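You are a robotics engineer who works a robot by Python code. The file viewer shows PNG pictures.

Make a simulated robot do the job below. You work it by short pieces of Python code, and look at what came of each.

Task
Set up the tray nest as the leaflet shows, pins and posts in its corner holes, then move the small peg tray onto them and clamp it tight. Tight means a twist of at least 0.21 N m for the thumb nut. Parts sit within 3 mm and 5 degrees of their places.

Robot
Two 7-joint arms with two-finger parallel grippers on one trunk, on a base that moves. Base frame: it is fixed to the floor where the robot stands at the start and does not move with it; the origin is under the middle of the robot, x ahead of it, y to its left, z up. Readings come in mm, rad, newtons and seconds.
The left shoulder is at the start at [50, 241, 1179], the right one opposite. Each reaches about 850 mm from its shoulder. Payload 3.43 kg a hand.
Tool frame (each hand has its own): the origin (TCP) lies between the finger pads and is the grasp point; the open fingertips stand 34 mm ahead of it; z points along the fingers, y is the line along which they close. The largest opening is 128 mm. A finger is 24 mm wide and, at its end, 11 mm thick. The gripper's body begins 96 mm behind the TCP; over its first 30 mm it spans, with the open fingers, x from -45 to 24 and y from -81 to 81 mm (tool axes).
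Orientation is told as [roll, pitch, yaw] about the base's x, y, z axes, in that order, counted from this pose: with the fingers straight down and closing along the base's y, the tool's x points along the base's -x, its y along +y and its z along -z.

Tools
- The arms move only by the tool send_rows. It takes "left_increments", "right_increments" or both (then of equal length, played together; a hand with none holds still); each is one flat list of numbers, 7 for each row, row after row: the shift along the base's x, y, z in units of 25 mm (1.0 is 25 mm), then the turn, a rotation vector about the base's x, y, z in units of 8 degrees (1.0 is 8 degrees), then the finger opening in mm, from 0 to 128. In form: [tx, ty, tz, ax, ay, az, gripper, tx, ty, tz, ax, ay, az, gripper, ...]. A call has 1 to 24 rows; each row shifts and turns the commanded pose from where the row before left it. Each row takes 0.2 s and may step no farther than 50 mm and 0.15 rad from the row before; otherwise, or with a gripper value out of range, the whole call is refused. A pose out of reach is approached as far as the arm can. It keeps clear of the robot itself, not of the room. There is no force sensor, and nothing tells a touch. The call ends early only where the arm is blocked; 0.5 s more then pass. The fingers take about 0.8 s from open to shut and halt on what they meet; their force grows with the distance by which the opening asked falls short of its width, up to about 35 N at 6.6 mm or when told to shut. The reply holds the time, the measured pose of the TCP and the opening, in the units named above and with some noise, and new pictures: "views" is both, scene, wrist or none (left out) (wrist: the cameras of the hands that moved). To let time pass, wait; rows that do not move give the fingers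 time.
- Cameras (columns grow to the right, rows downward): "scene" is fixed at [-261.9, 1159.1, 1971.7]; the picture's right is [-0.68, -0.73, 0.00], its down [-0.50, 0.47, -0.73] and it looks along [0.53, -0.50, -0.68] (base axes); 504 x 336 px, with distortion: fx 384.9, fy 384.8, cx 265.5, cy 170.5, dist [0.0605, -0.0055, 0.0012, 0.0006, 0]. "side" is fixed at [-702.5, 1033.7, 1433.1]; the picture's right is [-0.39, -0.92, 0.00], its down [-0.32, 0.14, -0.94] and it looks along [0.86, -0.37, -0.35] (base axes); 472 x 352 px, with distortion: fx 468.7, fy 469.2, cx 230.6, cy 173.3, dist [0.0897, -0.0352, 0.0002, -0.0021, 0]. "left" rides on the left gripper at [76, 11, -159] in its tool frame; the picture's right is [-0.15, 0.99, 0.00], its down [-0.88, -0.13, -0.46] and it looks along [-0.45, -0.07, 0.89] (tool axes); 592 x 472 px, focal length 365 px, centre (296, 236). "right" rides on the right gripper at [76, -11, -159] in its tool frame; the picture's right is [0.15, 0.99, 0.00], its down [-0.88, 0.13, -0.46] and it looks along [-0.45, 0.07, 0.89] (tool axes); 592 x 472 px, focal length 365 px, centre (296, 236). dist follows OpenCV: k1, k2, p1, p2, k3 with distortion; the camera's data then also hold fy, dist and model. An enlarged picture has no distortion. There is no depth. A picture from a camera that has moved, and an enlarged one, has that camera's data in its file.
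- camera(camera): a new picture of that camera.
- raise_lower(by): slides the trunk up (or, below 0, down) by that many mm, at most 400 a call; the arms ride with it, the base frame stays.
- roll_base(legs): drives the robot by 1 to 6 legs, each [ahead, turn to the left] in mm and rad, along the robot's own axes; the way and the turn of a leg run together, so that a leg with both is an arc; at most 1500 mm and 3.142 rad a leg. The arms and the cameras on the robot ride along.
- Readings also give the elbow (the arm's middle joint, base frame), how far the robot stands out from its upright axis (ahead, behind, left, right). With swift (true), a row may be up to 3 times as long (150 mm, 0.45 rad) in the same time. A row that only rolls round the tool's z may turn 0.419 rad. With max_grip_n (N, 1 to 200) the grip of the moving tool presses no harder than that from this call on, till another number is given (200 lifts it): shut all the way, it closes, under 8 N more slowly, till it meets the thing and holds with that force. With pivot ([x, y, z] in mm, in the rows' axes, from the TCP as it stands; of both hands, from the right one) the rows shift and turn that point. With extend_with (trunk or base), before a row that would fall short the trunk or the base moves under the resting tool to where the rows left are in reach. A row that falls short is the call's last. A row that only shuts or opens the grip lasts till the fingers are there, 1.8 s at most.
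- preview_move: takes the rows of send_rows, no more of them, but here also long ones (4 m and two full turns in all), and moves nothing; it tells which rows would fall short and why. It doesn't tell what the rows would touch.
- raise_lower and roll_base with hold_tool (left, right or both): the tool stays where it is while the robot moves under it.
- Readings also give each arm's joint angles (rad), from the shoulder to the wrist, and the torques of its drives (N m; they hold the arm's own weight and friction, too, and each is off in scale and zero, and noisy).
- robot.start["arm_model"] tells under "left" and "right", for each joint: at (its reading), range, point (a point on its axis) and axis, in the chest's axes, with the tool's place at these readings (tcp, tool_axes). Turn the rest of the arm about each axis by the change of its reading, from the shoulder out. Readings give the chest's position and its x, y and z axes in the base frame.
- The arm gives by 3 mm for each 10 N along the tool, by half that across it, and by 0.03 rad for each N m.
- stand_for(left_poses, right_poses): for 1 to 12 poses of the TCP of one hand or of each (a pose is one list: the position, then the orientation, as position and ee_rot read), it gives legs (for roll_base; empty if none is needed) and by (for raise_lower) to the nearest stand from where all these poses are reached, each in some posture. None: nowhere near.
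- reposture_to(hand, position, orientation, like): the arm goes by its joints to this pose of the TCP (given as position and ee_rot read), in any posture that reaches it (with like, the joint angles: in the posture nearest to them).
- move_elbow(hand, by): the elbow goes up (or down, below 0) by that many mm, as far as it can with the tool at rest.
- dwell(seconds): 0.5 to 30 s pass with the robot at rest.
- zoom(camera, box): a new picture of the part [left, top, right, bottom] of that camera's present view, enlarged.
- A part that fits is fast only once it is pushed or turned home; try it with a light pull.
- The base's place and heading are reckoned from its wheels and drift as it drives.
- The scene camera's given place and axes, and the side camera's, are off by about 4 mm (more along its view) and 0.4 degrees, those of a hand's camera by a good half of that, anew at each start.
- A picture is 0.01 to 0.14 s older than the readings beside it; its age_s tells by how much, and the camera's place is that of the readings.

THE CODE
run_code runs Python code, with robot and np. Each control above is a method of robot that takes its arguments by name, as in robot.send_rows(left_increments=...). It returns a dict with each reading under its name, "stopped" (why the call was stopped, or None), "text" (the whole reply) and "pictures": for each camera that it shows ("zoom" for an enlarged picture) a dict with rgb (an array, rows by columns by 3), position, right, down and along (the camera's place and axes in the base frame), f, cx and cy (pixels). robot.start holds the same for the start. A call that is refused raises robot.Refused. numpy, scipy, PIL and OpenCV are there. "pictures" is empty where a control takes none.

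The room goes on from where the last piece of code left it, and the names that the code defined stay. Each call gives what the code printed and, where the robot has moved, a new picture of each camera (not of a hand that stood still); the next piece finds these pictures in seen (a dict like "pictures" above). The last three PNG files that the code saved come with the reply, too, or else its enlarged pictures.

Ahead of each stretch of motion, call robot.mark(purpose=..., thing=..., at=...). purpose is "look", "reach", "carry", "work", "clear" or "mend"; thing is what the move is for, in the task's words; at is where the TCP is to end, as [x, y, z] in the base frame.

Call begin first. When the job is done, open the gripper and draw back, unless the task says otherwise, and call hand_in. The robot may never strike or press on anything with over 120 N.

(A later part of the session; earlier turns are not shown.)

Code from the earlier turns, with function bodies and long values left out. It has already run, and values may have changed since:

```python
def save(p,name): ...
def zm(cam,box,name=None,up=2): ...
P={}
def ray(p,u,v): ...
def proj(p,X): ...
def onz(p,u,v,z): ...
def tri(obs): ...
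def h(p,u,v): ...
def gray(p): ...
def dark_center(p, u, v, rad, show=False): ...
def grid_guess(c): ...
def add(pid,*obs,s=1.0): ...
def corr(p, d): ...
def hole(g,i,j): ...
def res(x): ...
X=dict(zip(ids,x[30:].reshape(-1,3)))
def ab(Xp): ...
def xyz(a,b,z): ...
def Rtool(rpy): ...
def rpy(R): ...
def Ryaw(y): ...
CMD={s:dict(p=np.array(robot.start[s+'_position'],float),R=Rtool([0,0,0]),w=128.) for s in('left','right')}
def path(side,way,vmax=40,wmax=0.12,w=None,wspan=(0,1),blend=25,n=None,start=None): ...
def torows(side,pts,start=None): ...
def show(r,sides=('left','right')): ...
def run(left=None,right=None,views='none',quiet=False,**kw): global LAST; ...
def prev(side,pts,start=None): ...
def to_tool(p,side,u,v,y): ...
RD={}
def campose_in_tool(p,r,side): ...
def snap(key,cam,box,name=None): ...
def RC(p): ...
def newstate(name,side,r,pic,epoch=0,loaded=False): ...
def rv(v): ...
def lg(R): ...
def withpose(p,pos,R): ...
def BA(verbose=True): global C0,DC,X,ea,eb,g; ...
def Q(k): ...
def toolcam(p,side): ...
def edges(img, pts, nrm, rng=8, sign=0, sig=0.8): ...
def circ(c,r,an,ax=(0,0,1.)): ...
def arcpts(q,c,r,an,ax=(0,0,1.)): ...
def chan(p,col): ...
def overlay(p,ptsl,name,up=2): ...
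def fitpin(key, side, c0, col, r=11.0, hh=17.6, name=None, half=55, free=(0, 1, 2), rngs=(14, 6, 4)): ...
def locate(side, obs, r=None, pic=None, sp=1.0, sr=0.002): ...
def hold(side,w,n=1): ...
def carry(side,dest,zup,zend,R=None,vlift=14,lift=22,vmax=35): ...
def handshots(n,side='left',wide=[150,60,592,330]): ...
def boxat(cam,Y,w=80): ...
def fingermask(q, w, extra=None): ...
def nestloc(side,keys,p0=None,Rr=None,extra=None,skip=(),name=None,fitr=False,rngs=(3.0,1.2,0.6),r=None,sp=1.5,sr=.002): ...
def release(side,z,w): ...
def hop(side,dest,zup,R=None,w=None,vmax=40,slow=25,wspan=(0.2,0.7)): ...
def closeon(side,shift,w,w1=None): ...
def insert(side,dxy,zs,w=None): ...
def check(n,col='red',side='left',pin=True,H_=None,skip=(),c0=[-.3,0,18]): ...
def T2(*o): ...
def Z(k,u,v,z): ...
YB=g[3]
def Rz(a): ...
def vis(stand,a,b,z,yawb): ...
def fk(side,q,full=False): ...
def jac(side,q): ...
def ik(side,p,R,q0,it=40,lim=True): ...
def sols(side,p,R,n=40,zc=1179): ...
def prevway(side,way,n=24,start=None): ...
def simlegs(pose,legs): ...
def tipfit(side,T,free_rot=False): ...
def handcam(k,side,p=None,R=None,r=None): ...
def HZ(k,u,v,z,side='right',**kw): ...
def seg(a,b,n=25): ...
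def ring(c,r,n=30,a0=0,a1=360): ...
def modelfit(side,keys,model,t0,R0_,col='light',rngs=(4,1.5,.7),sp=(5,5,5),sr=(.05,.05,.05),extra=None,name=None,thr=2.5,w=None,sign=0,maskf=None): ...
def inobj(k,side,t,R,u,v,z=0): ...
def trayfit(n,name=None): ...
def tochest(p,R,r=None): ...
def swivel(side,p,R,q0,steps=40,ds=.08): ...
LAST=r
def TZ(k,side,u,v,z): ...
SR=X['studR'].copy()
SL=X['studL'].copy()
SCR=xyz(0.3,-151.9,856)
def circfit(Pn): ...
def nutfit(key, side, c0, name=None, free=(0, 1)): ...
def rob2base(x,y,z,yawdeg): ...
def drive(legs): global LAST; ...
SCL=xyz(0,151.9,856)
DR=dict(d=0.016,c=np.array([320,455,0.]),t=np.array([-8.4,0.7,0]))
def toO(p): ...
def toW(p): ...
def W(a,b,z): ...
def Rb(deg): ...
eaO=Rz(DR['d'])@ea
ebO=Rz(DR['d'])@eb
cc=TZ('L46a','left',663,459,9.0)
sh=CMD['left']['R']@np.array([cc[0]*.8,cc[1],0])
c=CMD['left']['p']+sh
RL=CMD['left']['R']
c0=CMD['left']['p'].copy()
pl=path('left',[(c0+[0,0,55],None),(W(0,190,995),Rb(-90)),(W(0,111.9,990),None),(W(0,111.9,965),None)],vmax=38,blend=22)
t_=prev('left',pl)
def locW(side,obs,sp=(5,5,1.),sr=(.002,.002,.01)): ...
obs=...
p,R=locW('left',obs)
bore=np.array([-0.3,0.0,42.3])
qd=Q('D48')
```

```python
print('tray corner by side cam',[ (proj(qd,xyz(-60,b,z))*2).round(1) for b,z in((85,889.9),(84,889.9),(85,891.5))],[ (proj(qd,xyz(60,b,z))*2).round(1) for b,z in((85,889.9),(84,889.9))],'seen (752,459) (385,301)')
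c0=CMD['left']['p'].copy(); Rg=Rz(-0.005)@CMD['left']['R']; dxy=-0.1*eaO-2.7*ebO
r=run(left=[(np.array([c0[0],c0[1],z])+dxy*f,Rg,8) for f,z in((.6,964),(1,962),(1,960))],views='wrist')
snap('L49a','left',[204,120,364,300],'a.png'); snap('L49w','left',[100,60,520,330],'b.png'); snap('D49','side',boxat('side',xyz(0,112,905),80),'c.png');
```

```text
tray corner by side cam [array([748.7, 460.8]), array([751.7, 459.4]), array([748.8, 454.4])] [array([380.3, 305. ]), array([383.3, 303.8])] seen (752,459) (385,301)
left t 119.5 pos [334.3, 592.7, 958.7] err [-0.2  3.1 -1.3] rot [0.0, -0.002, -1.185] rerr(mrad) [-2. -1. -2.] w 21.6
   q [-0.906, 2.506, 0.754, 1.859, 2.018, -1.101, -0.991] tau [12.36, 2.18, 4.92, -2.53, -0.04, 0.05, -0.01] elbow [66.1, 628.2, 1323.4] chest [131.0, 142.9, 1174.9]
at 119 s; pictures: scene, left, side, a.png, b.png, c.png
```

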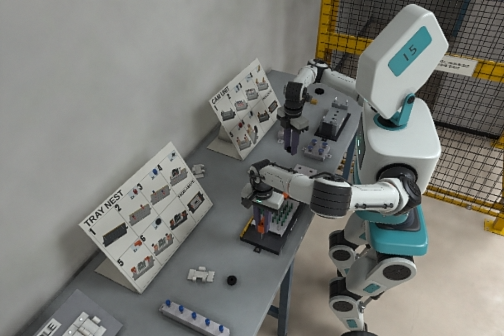

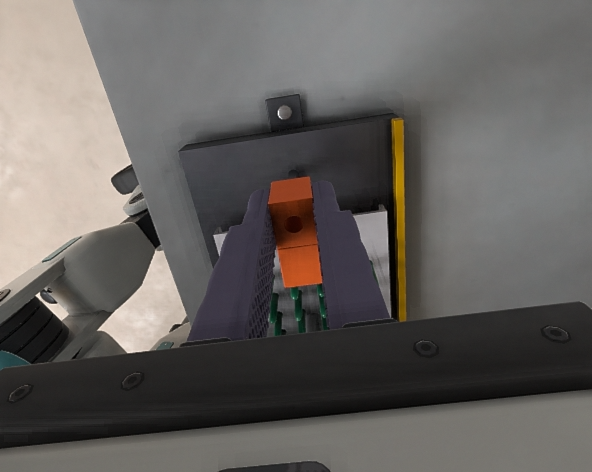

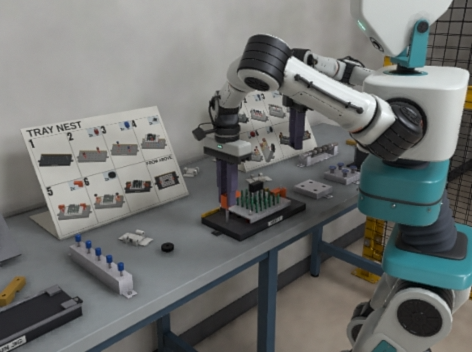

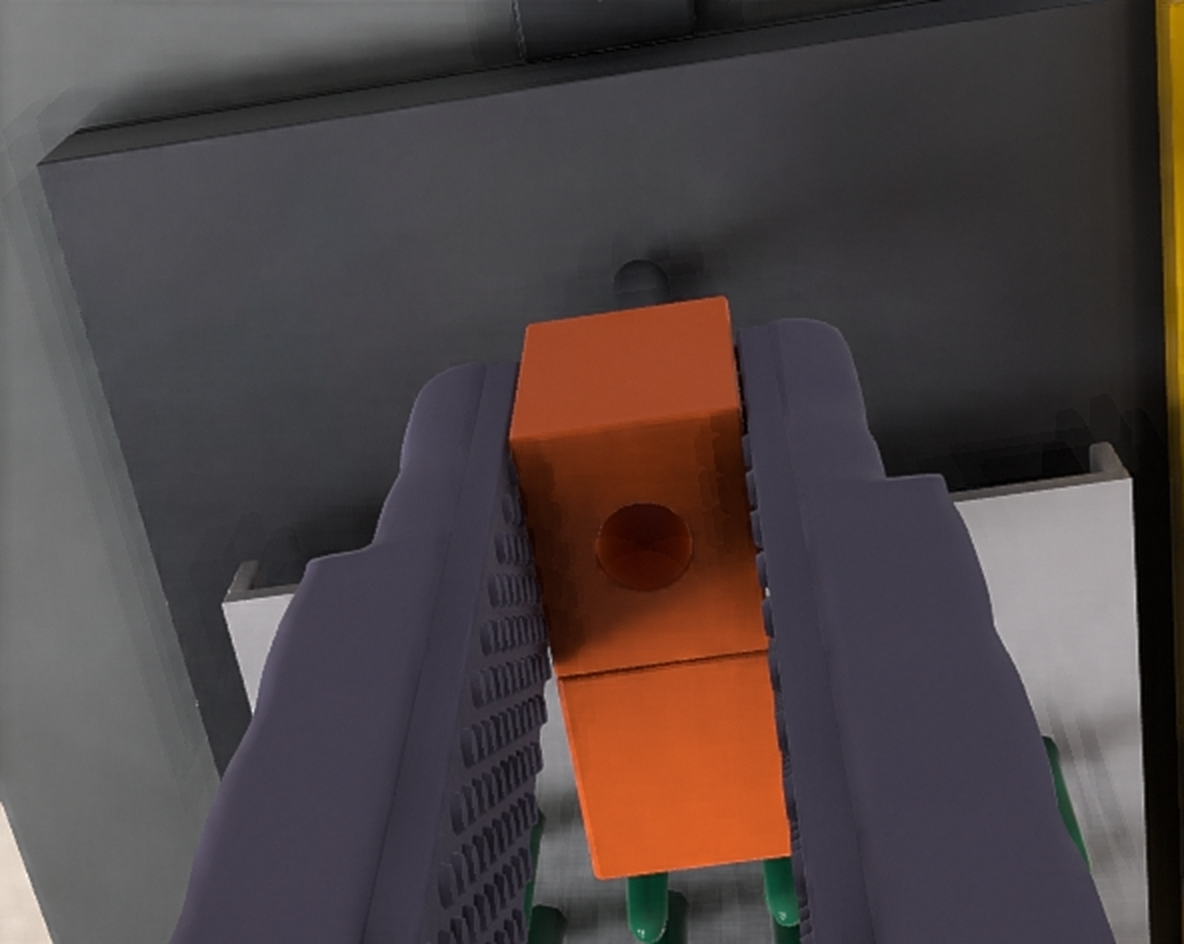

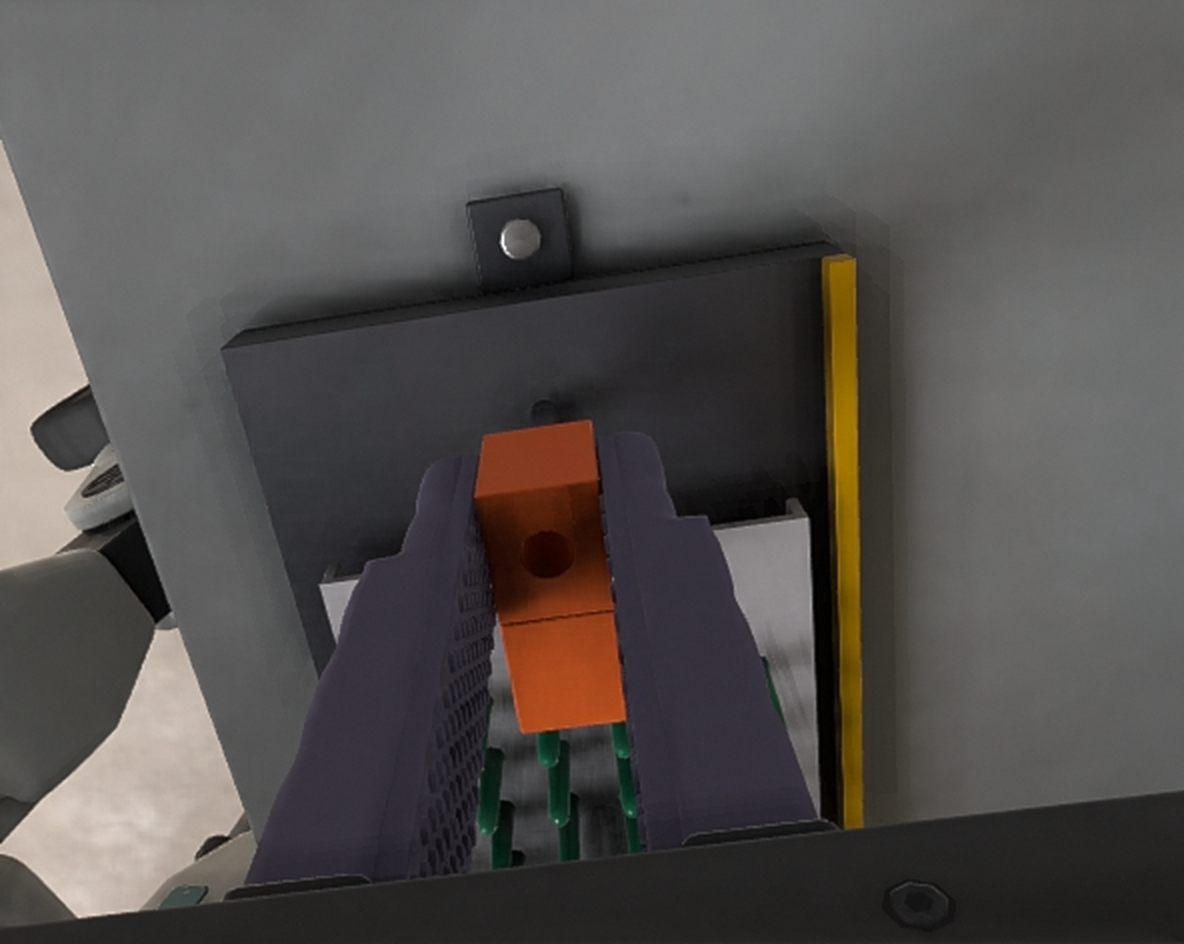

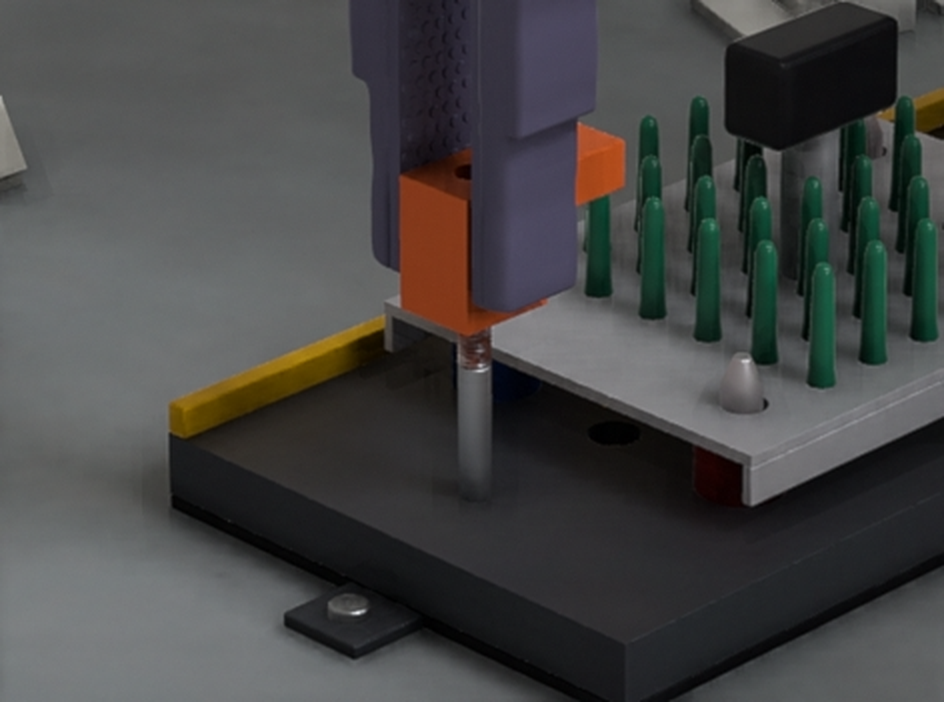

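```python
obs=[('L49a',X['cNL'],37/2,165/2),('L49a',X['bNL'],76/2,129/2),('L49a',np.r_[SL[:2],869.6],641/2,286/2),('L49w',SCL,520/2,239/2),('L49w',xyz(74.6,139.6,851),826/2,240/2),('L49w',xyz(75.2,139.7,877),856/2,259/2)]
p,R=locW('left',obs); err=SL-(p+R@bore); err[2]=0; print('bore bottom',ab(p+R@bore),err)
assert np.linalg.norm(err)<1.2
c0=CMD['left']['p'].copy(); Rg=Rz(np.radians(-90)-(rpy(R)[2]-YB))@CMD['left']['R']
r=run(left=[(np.array([c0[0],c0[1],z])+err*.9,Rg,8) for z in(959,956.5,953.5,950.5)])
e=r['left_position'][2]-CMD['left']['p'][2]
if e<1.5:
    c0=CMD['left']['p'].copy()
    r=run(left=[(np.array([c0[0],c0[1],z]),Rg,8) for z in(946,937,927,919,914,911.2)],views='wrist')
snap('L50a','left',[204,120,364,300],'a.png'); snap('L50w','left',[100,60,520,330],'b.png'); snap('D50','side',boxat('side',xyz(0,112,905),80),'c.png');
```

```text
tool [  0.5 111.4 958.9] yaw -90.22 tilt [-0.02 -2.68] res 0.35 vs cmd [-0.29  2.28 -1.09]
bore bottom [  0.5 111.  916.6] [-0.76  0.62  0.  ]
left t 120.8 pos [334.6, 592.3, 948.1] err [ 0.78  2.14 -2.4 ] rot [0.0, -0.003, -1.183] rerr(mrad) [-3. -1. -4.] w 21.6
   q [-0.925, 2.51, 0.745, 1.862, 2.002, -1.079, -0.983] tau [11.6, 2.32, 5.34, -2.71, -0.09, 0.08, 0.02] elbow [67.8, 627.9, 1319.0] chest [131.0, 142.9, 1174.9]
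left t 122.3 pos [334.1, 592.6, 912.4] err [0.28 2.44 1.2 ] rot [0.002, -0.003, -1.183] rerr(mrad) [-2. -3. -4.] w 21.6
   q [-0.998, 2.531, 0.712, 1.861, 1.939, -0.995, -0.951] tau [9.73, 2.51, 4.29, -2.59, 0.04, 0.2, -0.08] elbow [81.0, 632.5, 1303.2] chest [130.6, 142.5, 1175.0]
at 122 s; pictures: scene, left, side, a.png, b.png, c.png
```

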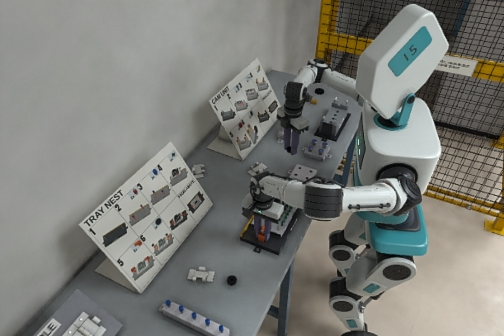

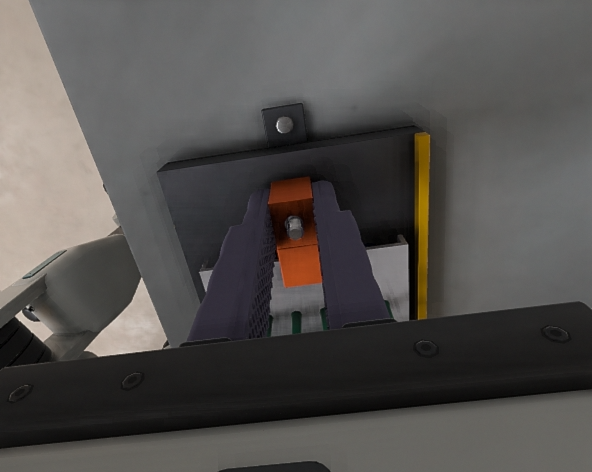

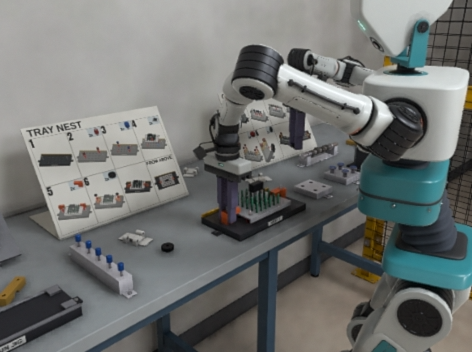

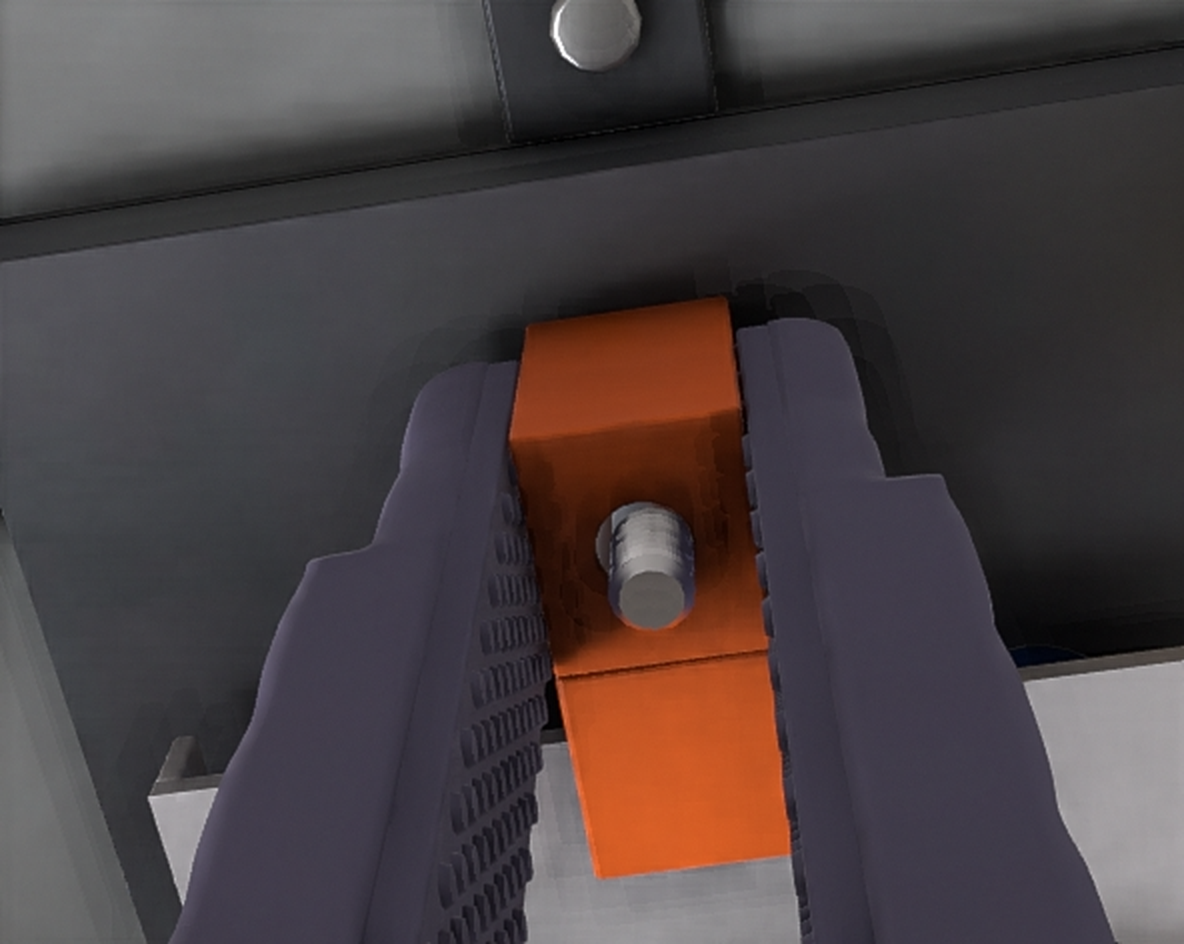

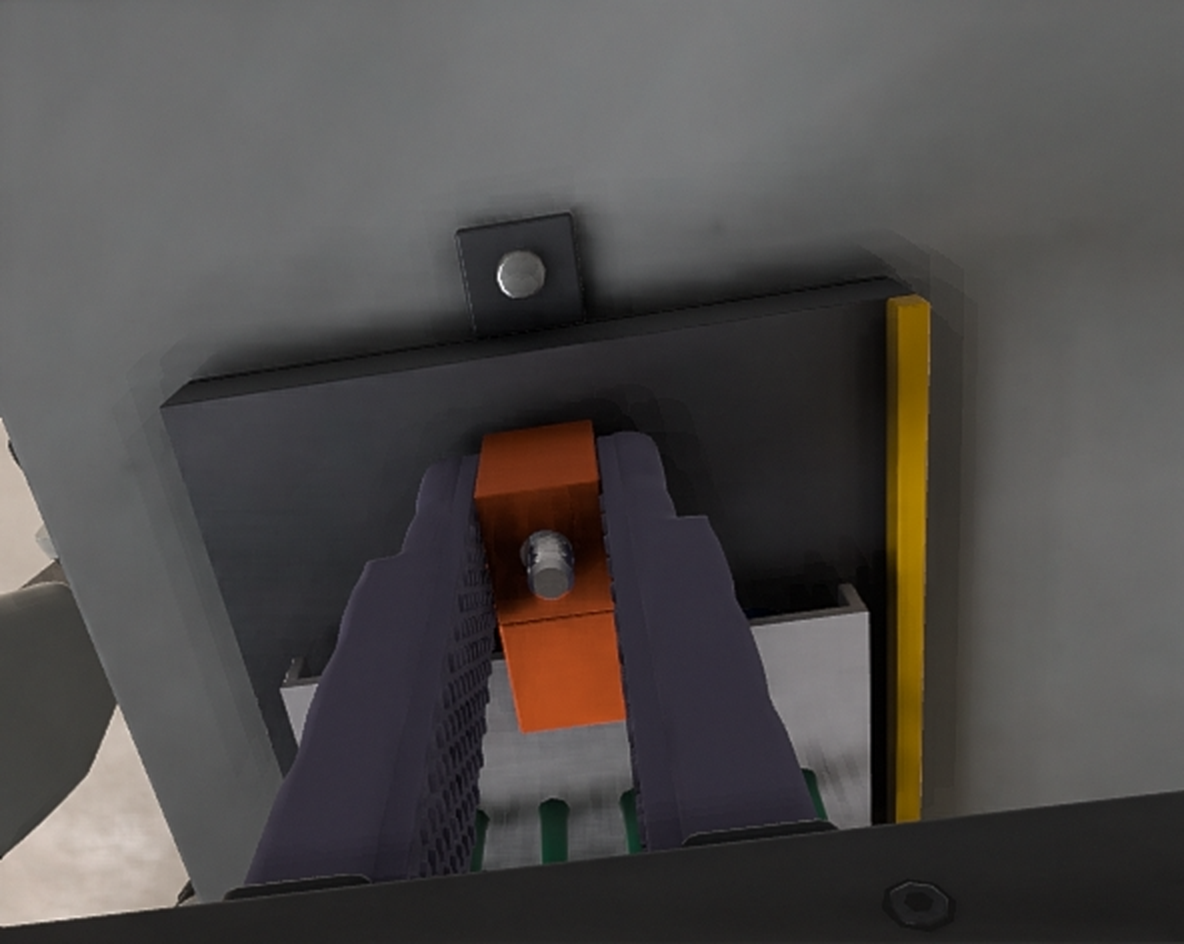

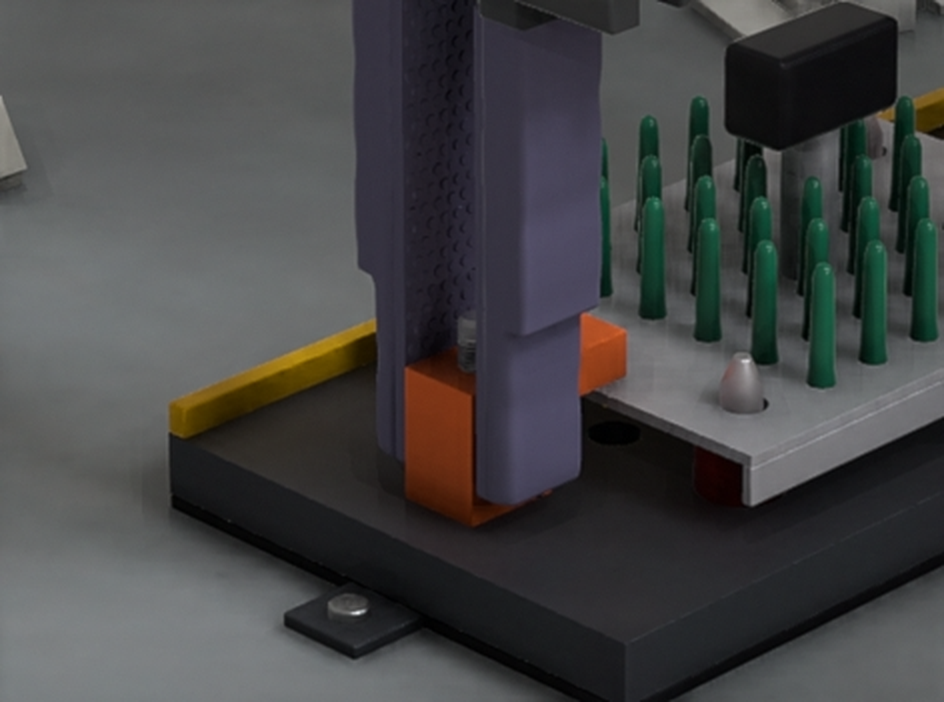

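```python
obs=[('L50w',X['cNL'],161/2,407/2),('L50w',X['bNL'],188/2,381/2),('L50a',SL,651/2,598/2),('L50w',SCL,521/2,274/2),('L50w',xyz(74.6,139.6,851),884/2,277/2),('L50w',xyz(75.2,139.7,877),930/2,302/2)]
p,R=locW('left',obs)
cs=[ab(p+R@TZ('L50a','left',u,v,9.3)) for u,v in((511,441),(596,879))]; d=cs[1]-cs[0]; ang=np.degrees(np.arctan2(d[1],d[0])); print(cs,ang); assert abs(ang+90)<1.5
OL=toO(p)-CMD['left']['p']; OL[2]=0; print(OL)
c0=CMD['left']['p'].copy()
robot.mark(purpose='clear',thing='left clamp',at=[float(c0[0]),float(c0[1]),965.])
r=run(left=[(c0+[0,0,1.8],CMD['left']['R'],8),(c0+[0,0,1.8],CMD['left']['R'],38)],quiet=True)
c0=CMD['left']['p'].copy()
d=W(21.5,296.6,889.5)-[0,2.2,0]
robot.mark(purpose='reach',thing='thumb nut for the left stud (the right hand brings its nut to the right stud)',at=[float(v) for v in d])
pl=path('left',[(c0+[0,0,62],None),(d+[0,0,65],Rb(10)),(d+[0,0,4],None)],vmax=36,wmax=.145,blend=20,w=47,wspan=(.3,.7)); pl.append((d,pl[-1][1],47))
pr=path('right',[(W(0,-111.7,995),Rb(90)),(W(0,-111.7,959),None)],vmax=14,wmax=.06,blend=15)
print(len(pl),len(pr)); t1=prev('left',pl); t2=prev('right',pr); print(t1,t2); assert 'short' not in t1+t2
print(np.array([np.r_[ab(toW(q[0])),np.degrees(rpy(q[1])[2]-YB)] for q in pl])[:6])
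r=run(left=pl,right=pr,views='wrist')
snap('L51a','left',[228,150,352,249],'a.png'); snap('R51a','right',[228,120,388,300],'b.png'); snap('R51w','right',[100,60,520,330],'c.png');
```

```text
tool [ -0.7 111.9 912.2] yaw -90.1 tilt [ 2.31 -4.53] res 0.52 vs cmd [-0.88  1.75  1.03]
[array([-11.3, 124.2, 902.8]), array([-11.4,  74.2, 903.1])] -90.11459140623779
[-0.88  1.75  0.  ]
18 14
every row is in reach every row is in reach
[[ -0.5  110.   924.   -89.15]
 [ -0.5  110.   953.3  -89.15]
 [  0.2  116.5  974.   -85.71]
 [  2.   131.9  972.6  -77.26]
 [  3.8  147.5  970.8  -68.81]
 [  5.6  163.1  969.1  -60.36]]
left t 127.0 pos [284.3, 772.0, 887.9] err [ 1.61  3.21 -1.6 ] rot [-0.001, -0.007, 0.569] rerr(mrad) [ 3. -6.  1.] w 47.5
   q [-1.063, 2.423, 0.501, 1.391, 2.161, -0.997, 0.152] tau [13.13, 3.62, 4.05, -3.11, -0.04, 0.0, 0.02] elbow [53.4, 649.4, 1277.1] chest [131.0, 142.9, 1174.3]
right t 127.0 pos [419.3, 387.6, 957.9] err [ 0.12  2.02 -1.1 ] rot [0.002, 0.0, 1.962] rerr(mrad) [-1.  2. -2.] w 30.0
   q [1.557, 0.251, -1.491, 1.819, -1.564, 1.649, -2.834] tau [13.19, -0.69, 5.96, 0.15, 0.08, -0.06, -0.1] elbow [596.9, 145.3, 1171.6] chest [131.0, 142.9, 1174.3]
at 127 s; pictures: scene, right, left, side, a.png, b.png, c.png
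```

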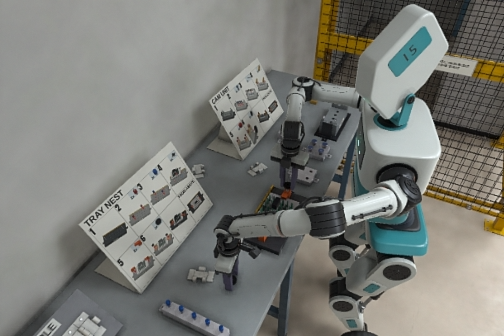

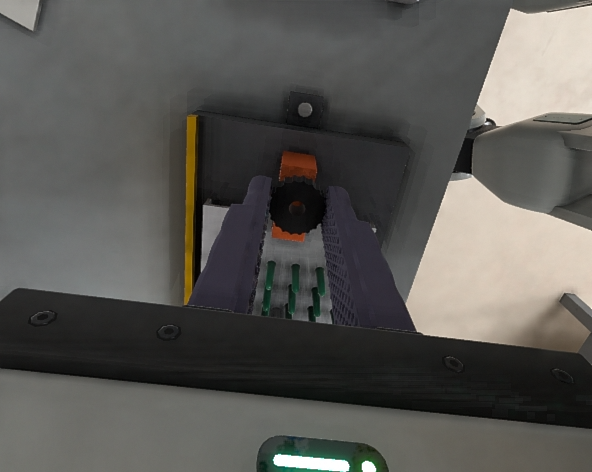

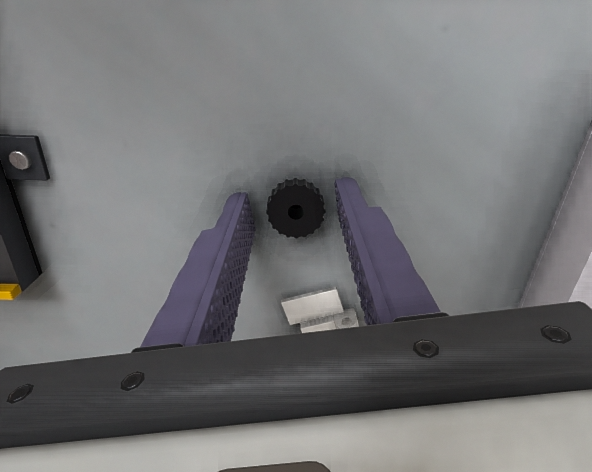

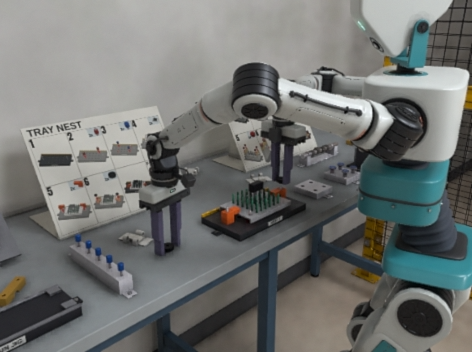

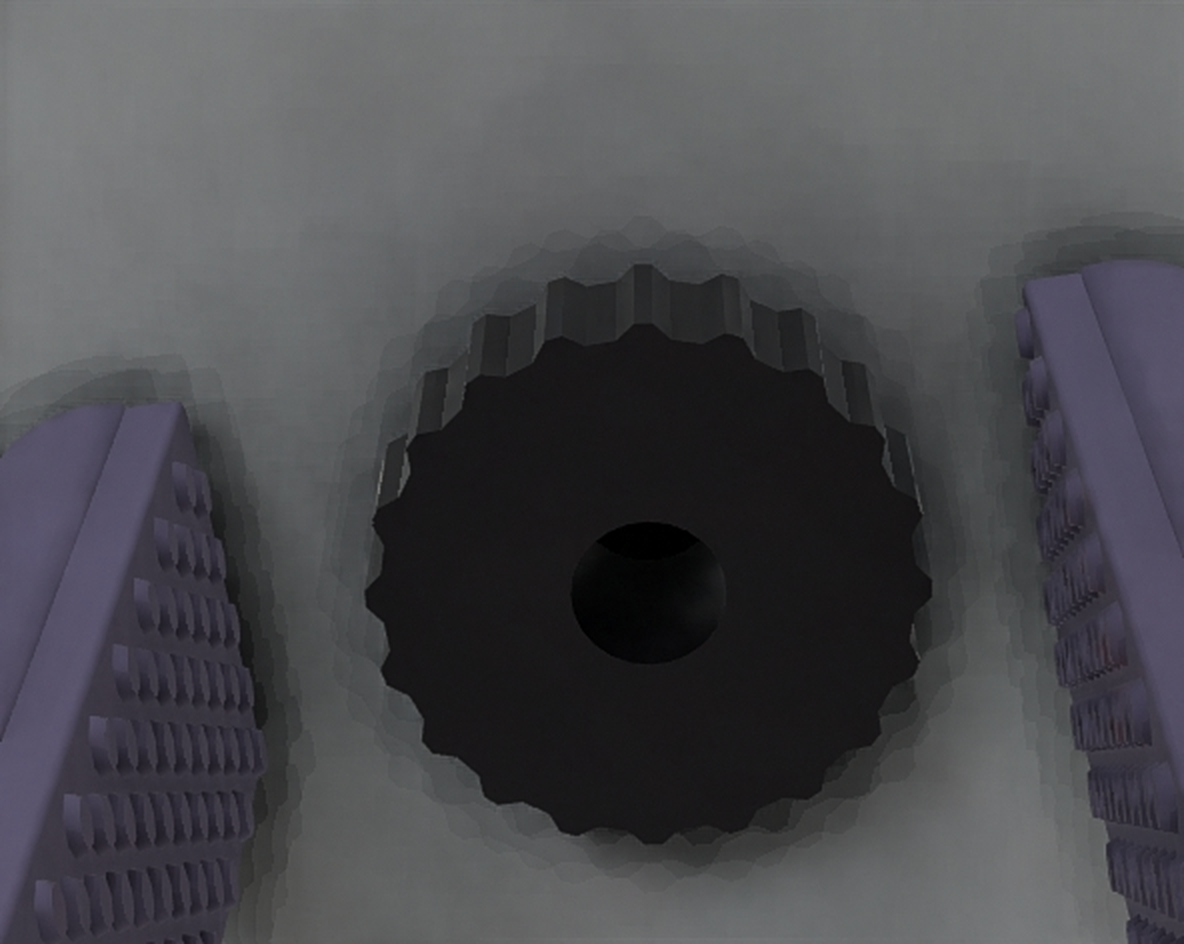

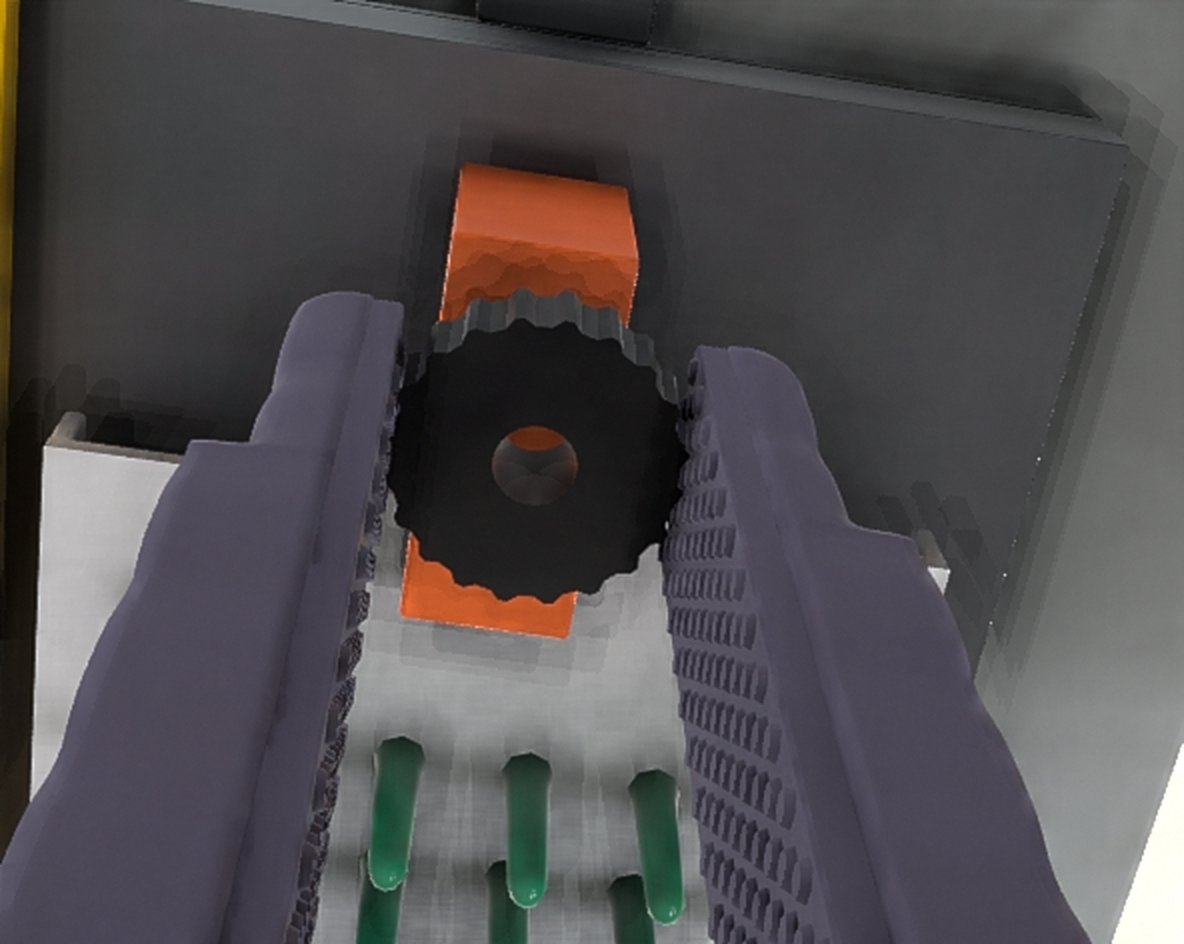

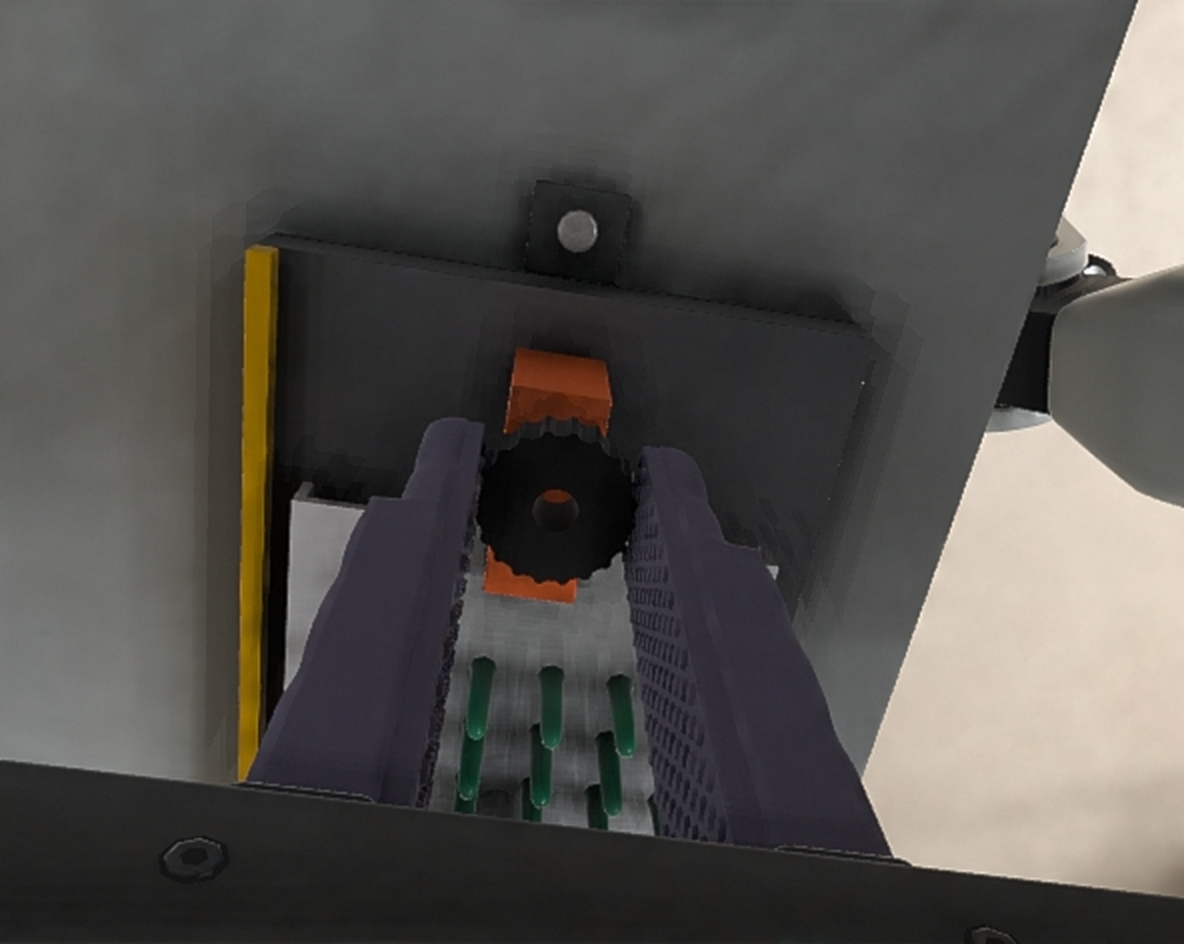

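```python
obs=[('R42w',X['cNR'],938/2,393/2),('R42w',X['bNR'],908/2,367/2),('R42a',SR,536/2,577/2),('R42w',xyz(74.6,-139.5,851),223/2,279/2),('R42w',SCR,579/2,269/2)]
p42,R42,e=locate('right',obs,r=RD['R42w'][0],sp=np.array([3,3,1.]),sr=.002)
TFR=onz(handcam('R42w','right',p=p42,R=R42),245/2,598/2,889.9); TNR=onz(handcam('R42a','right',p=p42,R=R42),1041/2,751/2,889.9); STR=onz(handcam('R42w','right',p=p42,R=R42),179/2,305/2,877)
print(ab(TFR),ab(TNR),ab(STR))
obs=[('R51a',X['cNR'],1129/2,146/2),('R51w',SCR,577/2,231/2),('R51w',STR,246/2,250/2),('R51w',xyz(74.6,-139.5,851),277/2,232/2),('R51a',TFR,45/2,445/2),('R51a',TNR,950/2,572/2)]
p,R=locW('right',obs)
print('clamp',[HZ('R51a',u,v,z,p=p,R=R) for u,v,z in((453,232,903),(638,257,903),(401,615,903),(569,638,903))])
nR=TZ('R51a','right',535,465,23.2); print(nR); print('nut bottom',ab(p+R@(nR+[0,0,14.3])),ab(SR))
snap('D51','side',boxat('side',xyz(0,-112,915),79),'a.png'); qd=Q('D51')
overlay(P['D51'],[proj(qd,circ(p+R@(nR+[0,0,10]),16,np.linspace(0,6.28,40))),proj(qd,circ(SR-[0,0,1],4,np.linspace(0,6.28,10)))],'b.png')
print(nutfit('L51a','left',[0,1,23.5],'c.png'))
tips=[(365,597),(374,521),(411,440),(473,381),(555,337),(643,323),(731,335),(812,373),(879,429),(919,508),(932,587),(919,667),(880,740),(817,795),(739,830),(654,843),(569,834),(490,800),(426,746),(382,675)]
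for z in(22,23,24):
    print(z,circfit(np.array([TZ('L51a','left',u,v,z) for u,v in tips])))
```

```text
[ 59.9 -85.6 889.9] [-60.5 -85.4 889.9] [  75.2 -139.5  877. ]
tool [  -0.3 -111.3  959.2] yaw 90.21 tilt [ 1.54 -0.54] res 0.58 vs cmd [-0.44  0.27  0.23]
clamp [array([  11.4, -125. ,  903. ]), array([ -10.3, -125.2,  903. ]), array([ 11.4, -74.6, 903. ]), array([-10.3, -74.5, 903. ])]
[ 0.07 -0.14 23.2 ]
nut bottom [  -0.2 -111.3  921.7] [   0.1 -111.7  914.3]
(array([-0.02,  1.09, 23.5 ]), np.float64(4.29), 0.19)
22 (array([0.65, 1.24]), np.float64(15.85985682833764))
23 (array([0.22, 1.18]), np.float64(15.948071377273164))
24 (array([-0.2 ,  1.12]), np.float64(16.035587927627088))
at 127 s; pictures: a.png, b.png, c.png
```

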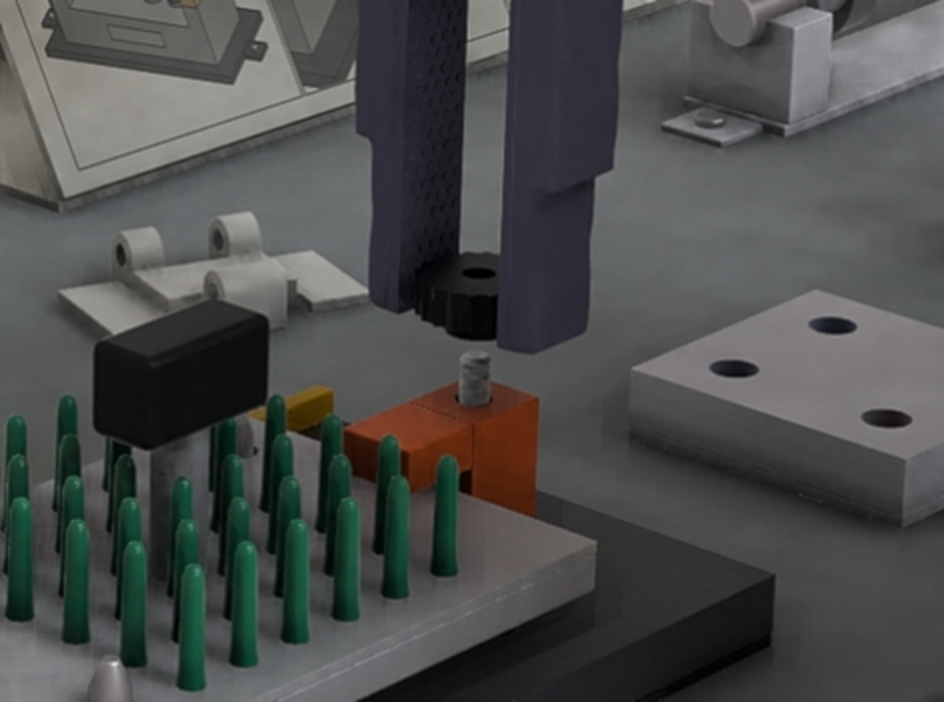

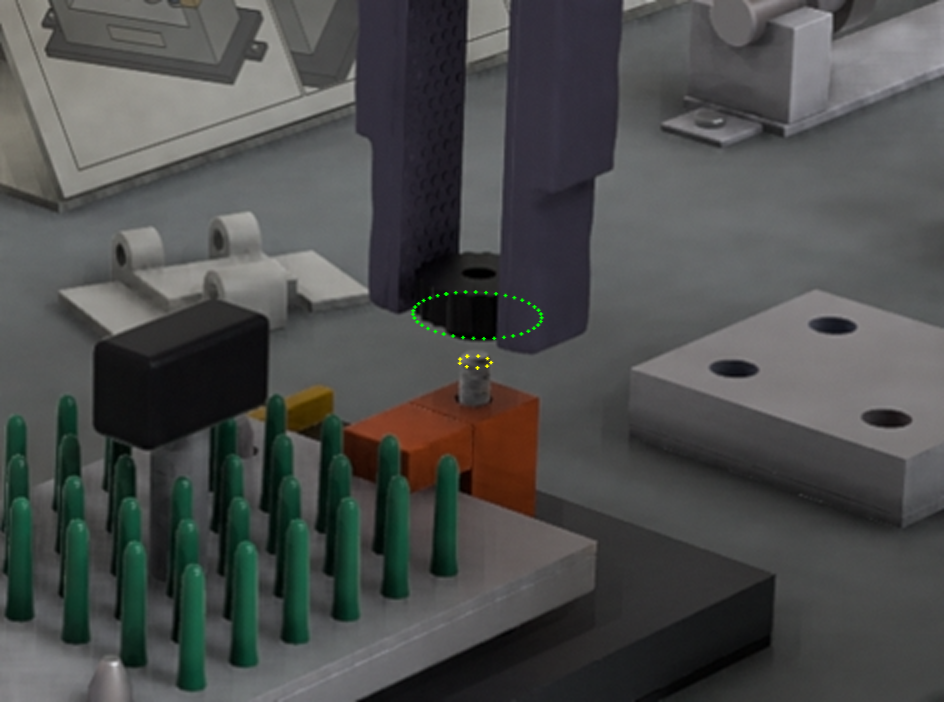

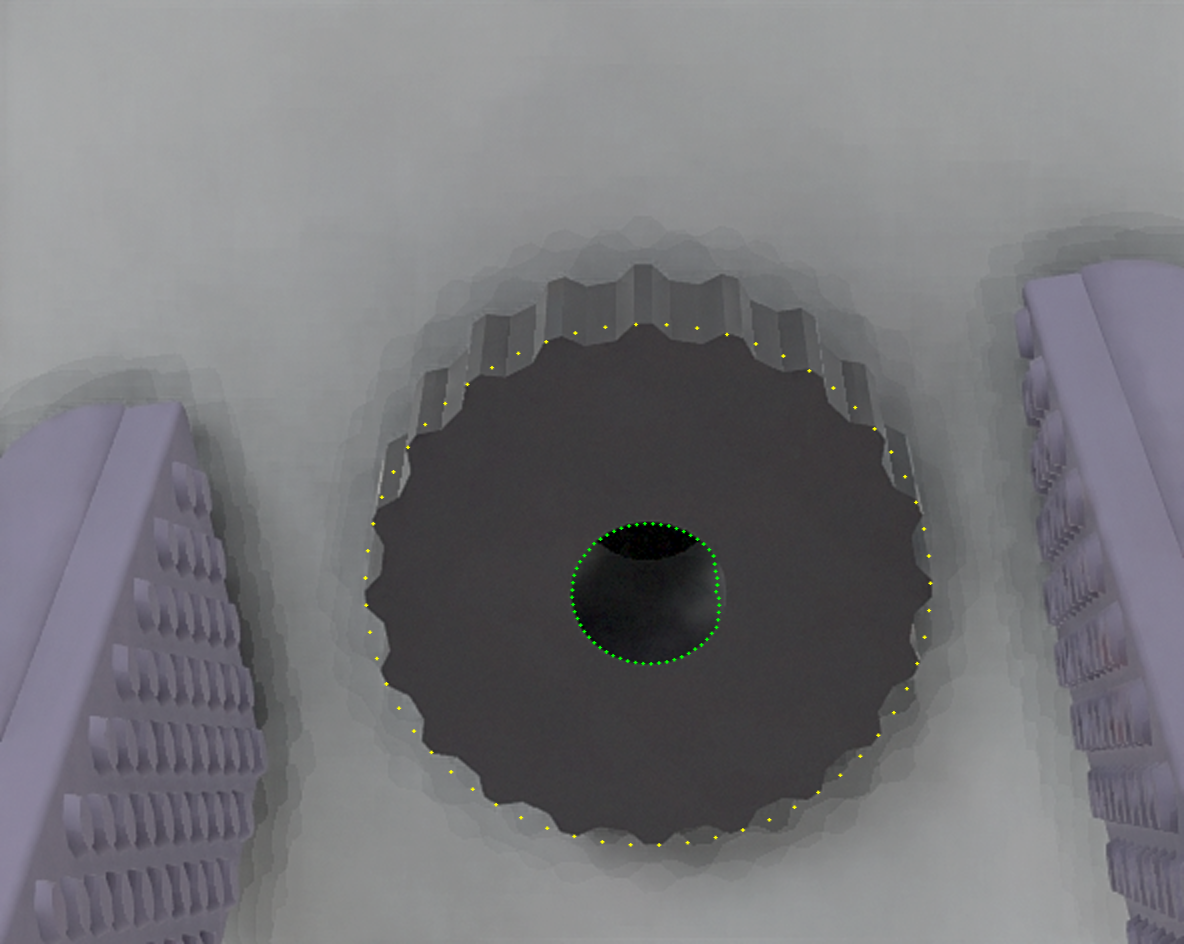

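```python
c0=CMD['right']['p'].copy(); RR=CMD['right']['R']; dxy=0.3*eaO-0.4*ebO
robot.mark(purpose='carry',thing='thumb nut onto the right stud (the left hand grips the other nut)',at=[float(c0[0]),float(c0[1]),949.])
pr=[(np.array([c0[0],c0[1],z])+dxy,RR,20) for z in(957,954,951.5,949.5,948)]
c=CMD['left']['p']+CMD['left']['R']@np.array([0,0.9,0]); RL=CMD['left']['R']
r=run(right=pr,left=[(c,RL,42),(c,RL,20),(c,RL,20)],views='wrist')
snap('R52a','right',[228,120,388,300],'a.png'); snap('D52','side',boxat('side',xyz(0,-112,915),79),'b.png'); snap('L52a','left',[228,150,352,249],None)
print(nutfit('L52a','left',[0,0,23.3],'c.png'))
```

```text
left t 128.2 pos [283.2, 771.4, 887.8] err [ 0.99  1.86 -1.7 ] rot [-0.001, -0.007, 0.569] rerr(mrad) [ 3. -6.  1.] w 30.7
   q [-1.061, 2.421, 0.501, 1.391, 2.161, -0.997, 0.15] tau [12.87, 3.95, 4.39, -3.39, -0.02, -0.01, 0.01] elbow [52.3, 648.5, 1275.3] chest [131.0, 142.9, 1174.3]
right t 128.2 pos [418.9, 384.9, 947.6] err [-0.71 -0.42 -0.4 ] rot [0.002, 0.0, 1.962] rerr(mrad) [-1.  2. -2.] w 30.0
   q [1.538, 0.255, -1.508, 1.824, -1.588, 1.63, -2.834] tau [12.49, -1.28, 5.83, 0.43, 0.13, -0.06, -0.12] elbow [594.8, 141.8, 1165.6] chest [131.0, 142.9, 1174.3]
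(array([-0.  ,  0.08, 23.3 ]), np.float64(4.28), 0.26)
at 128 s; pictures: scene, right, left, side, a.png, b.png, c.png
```

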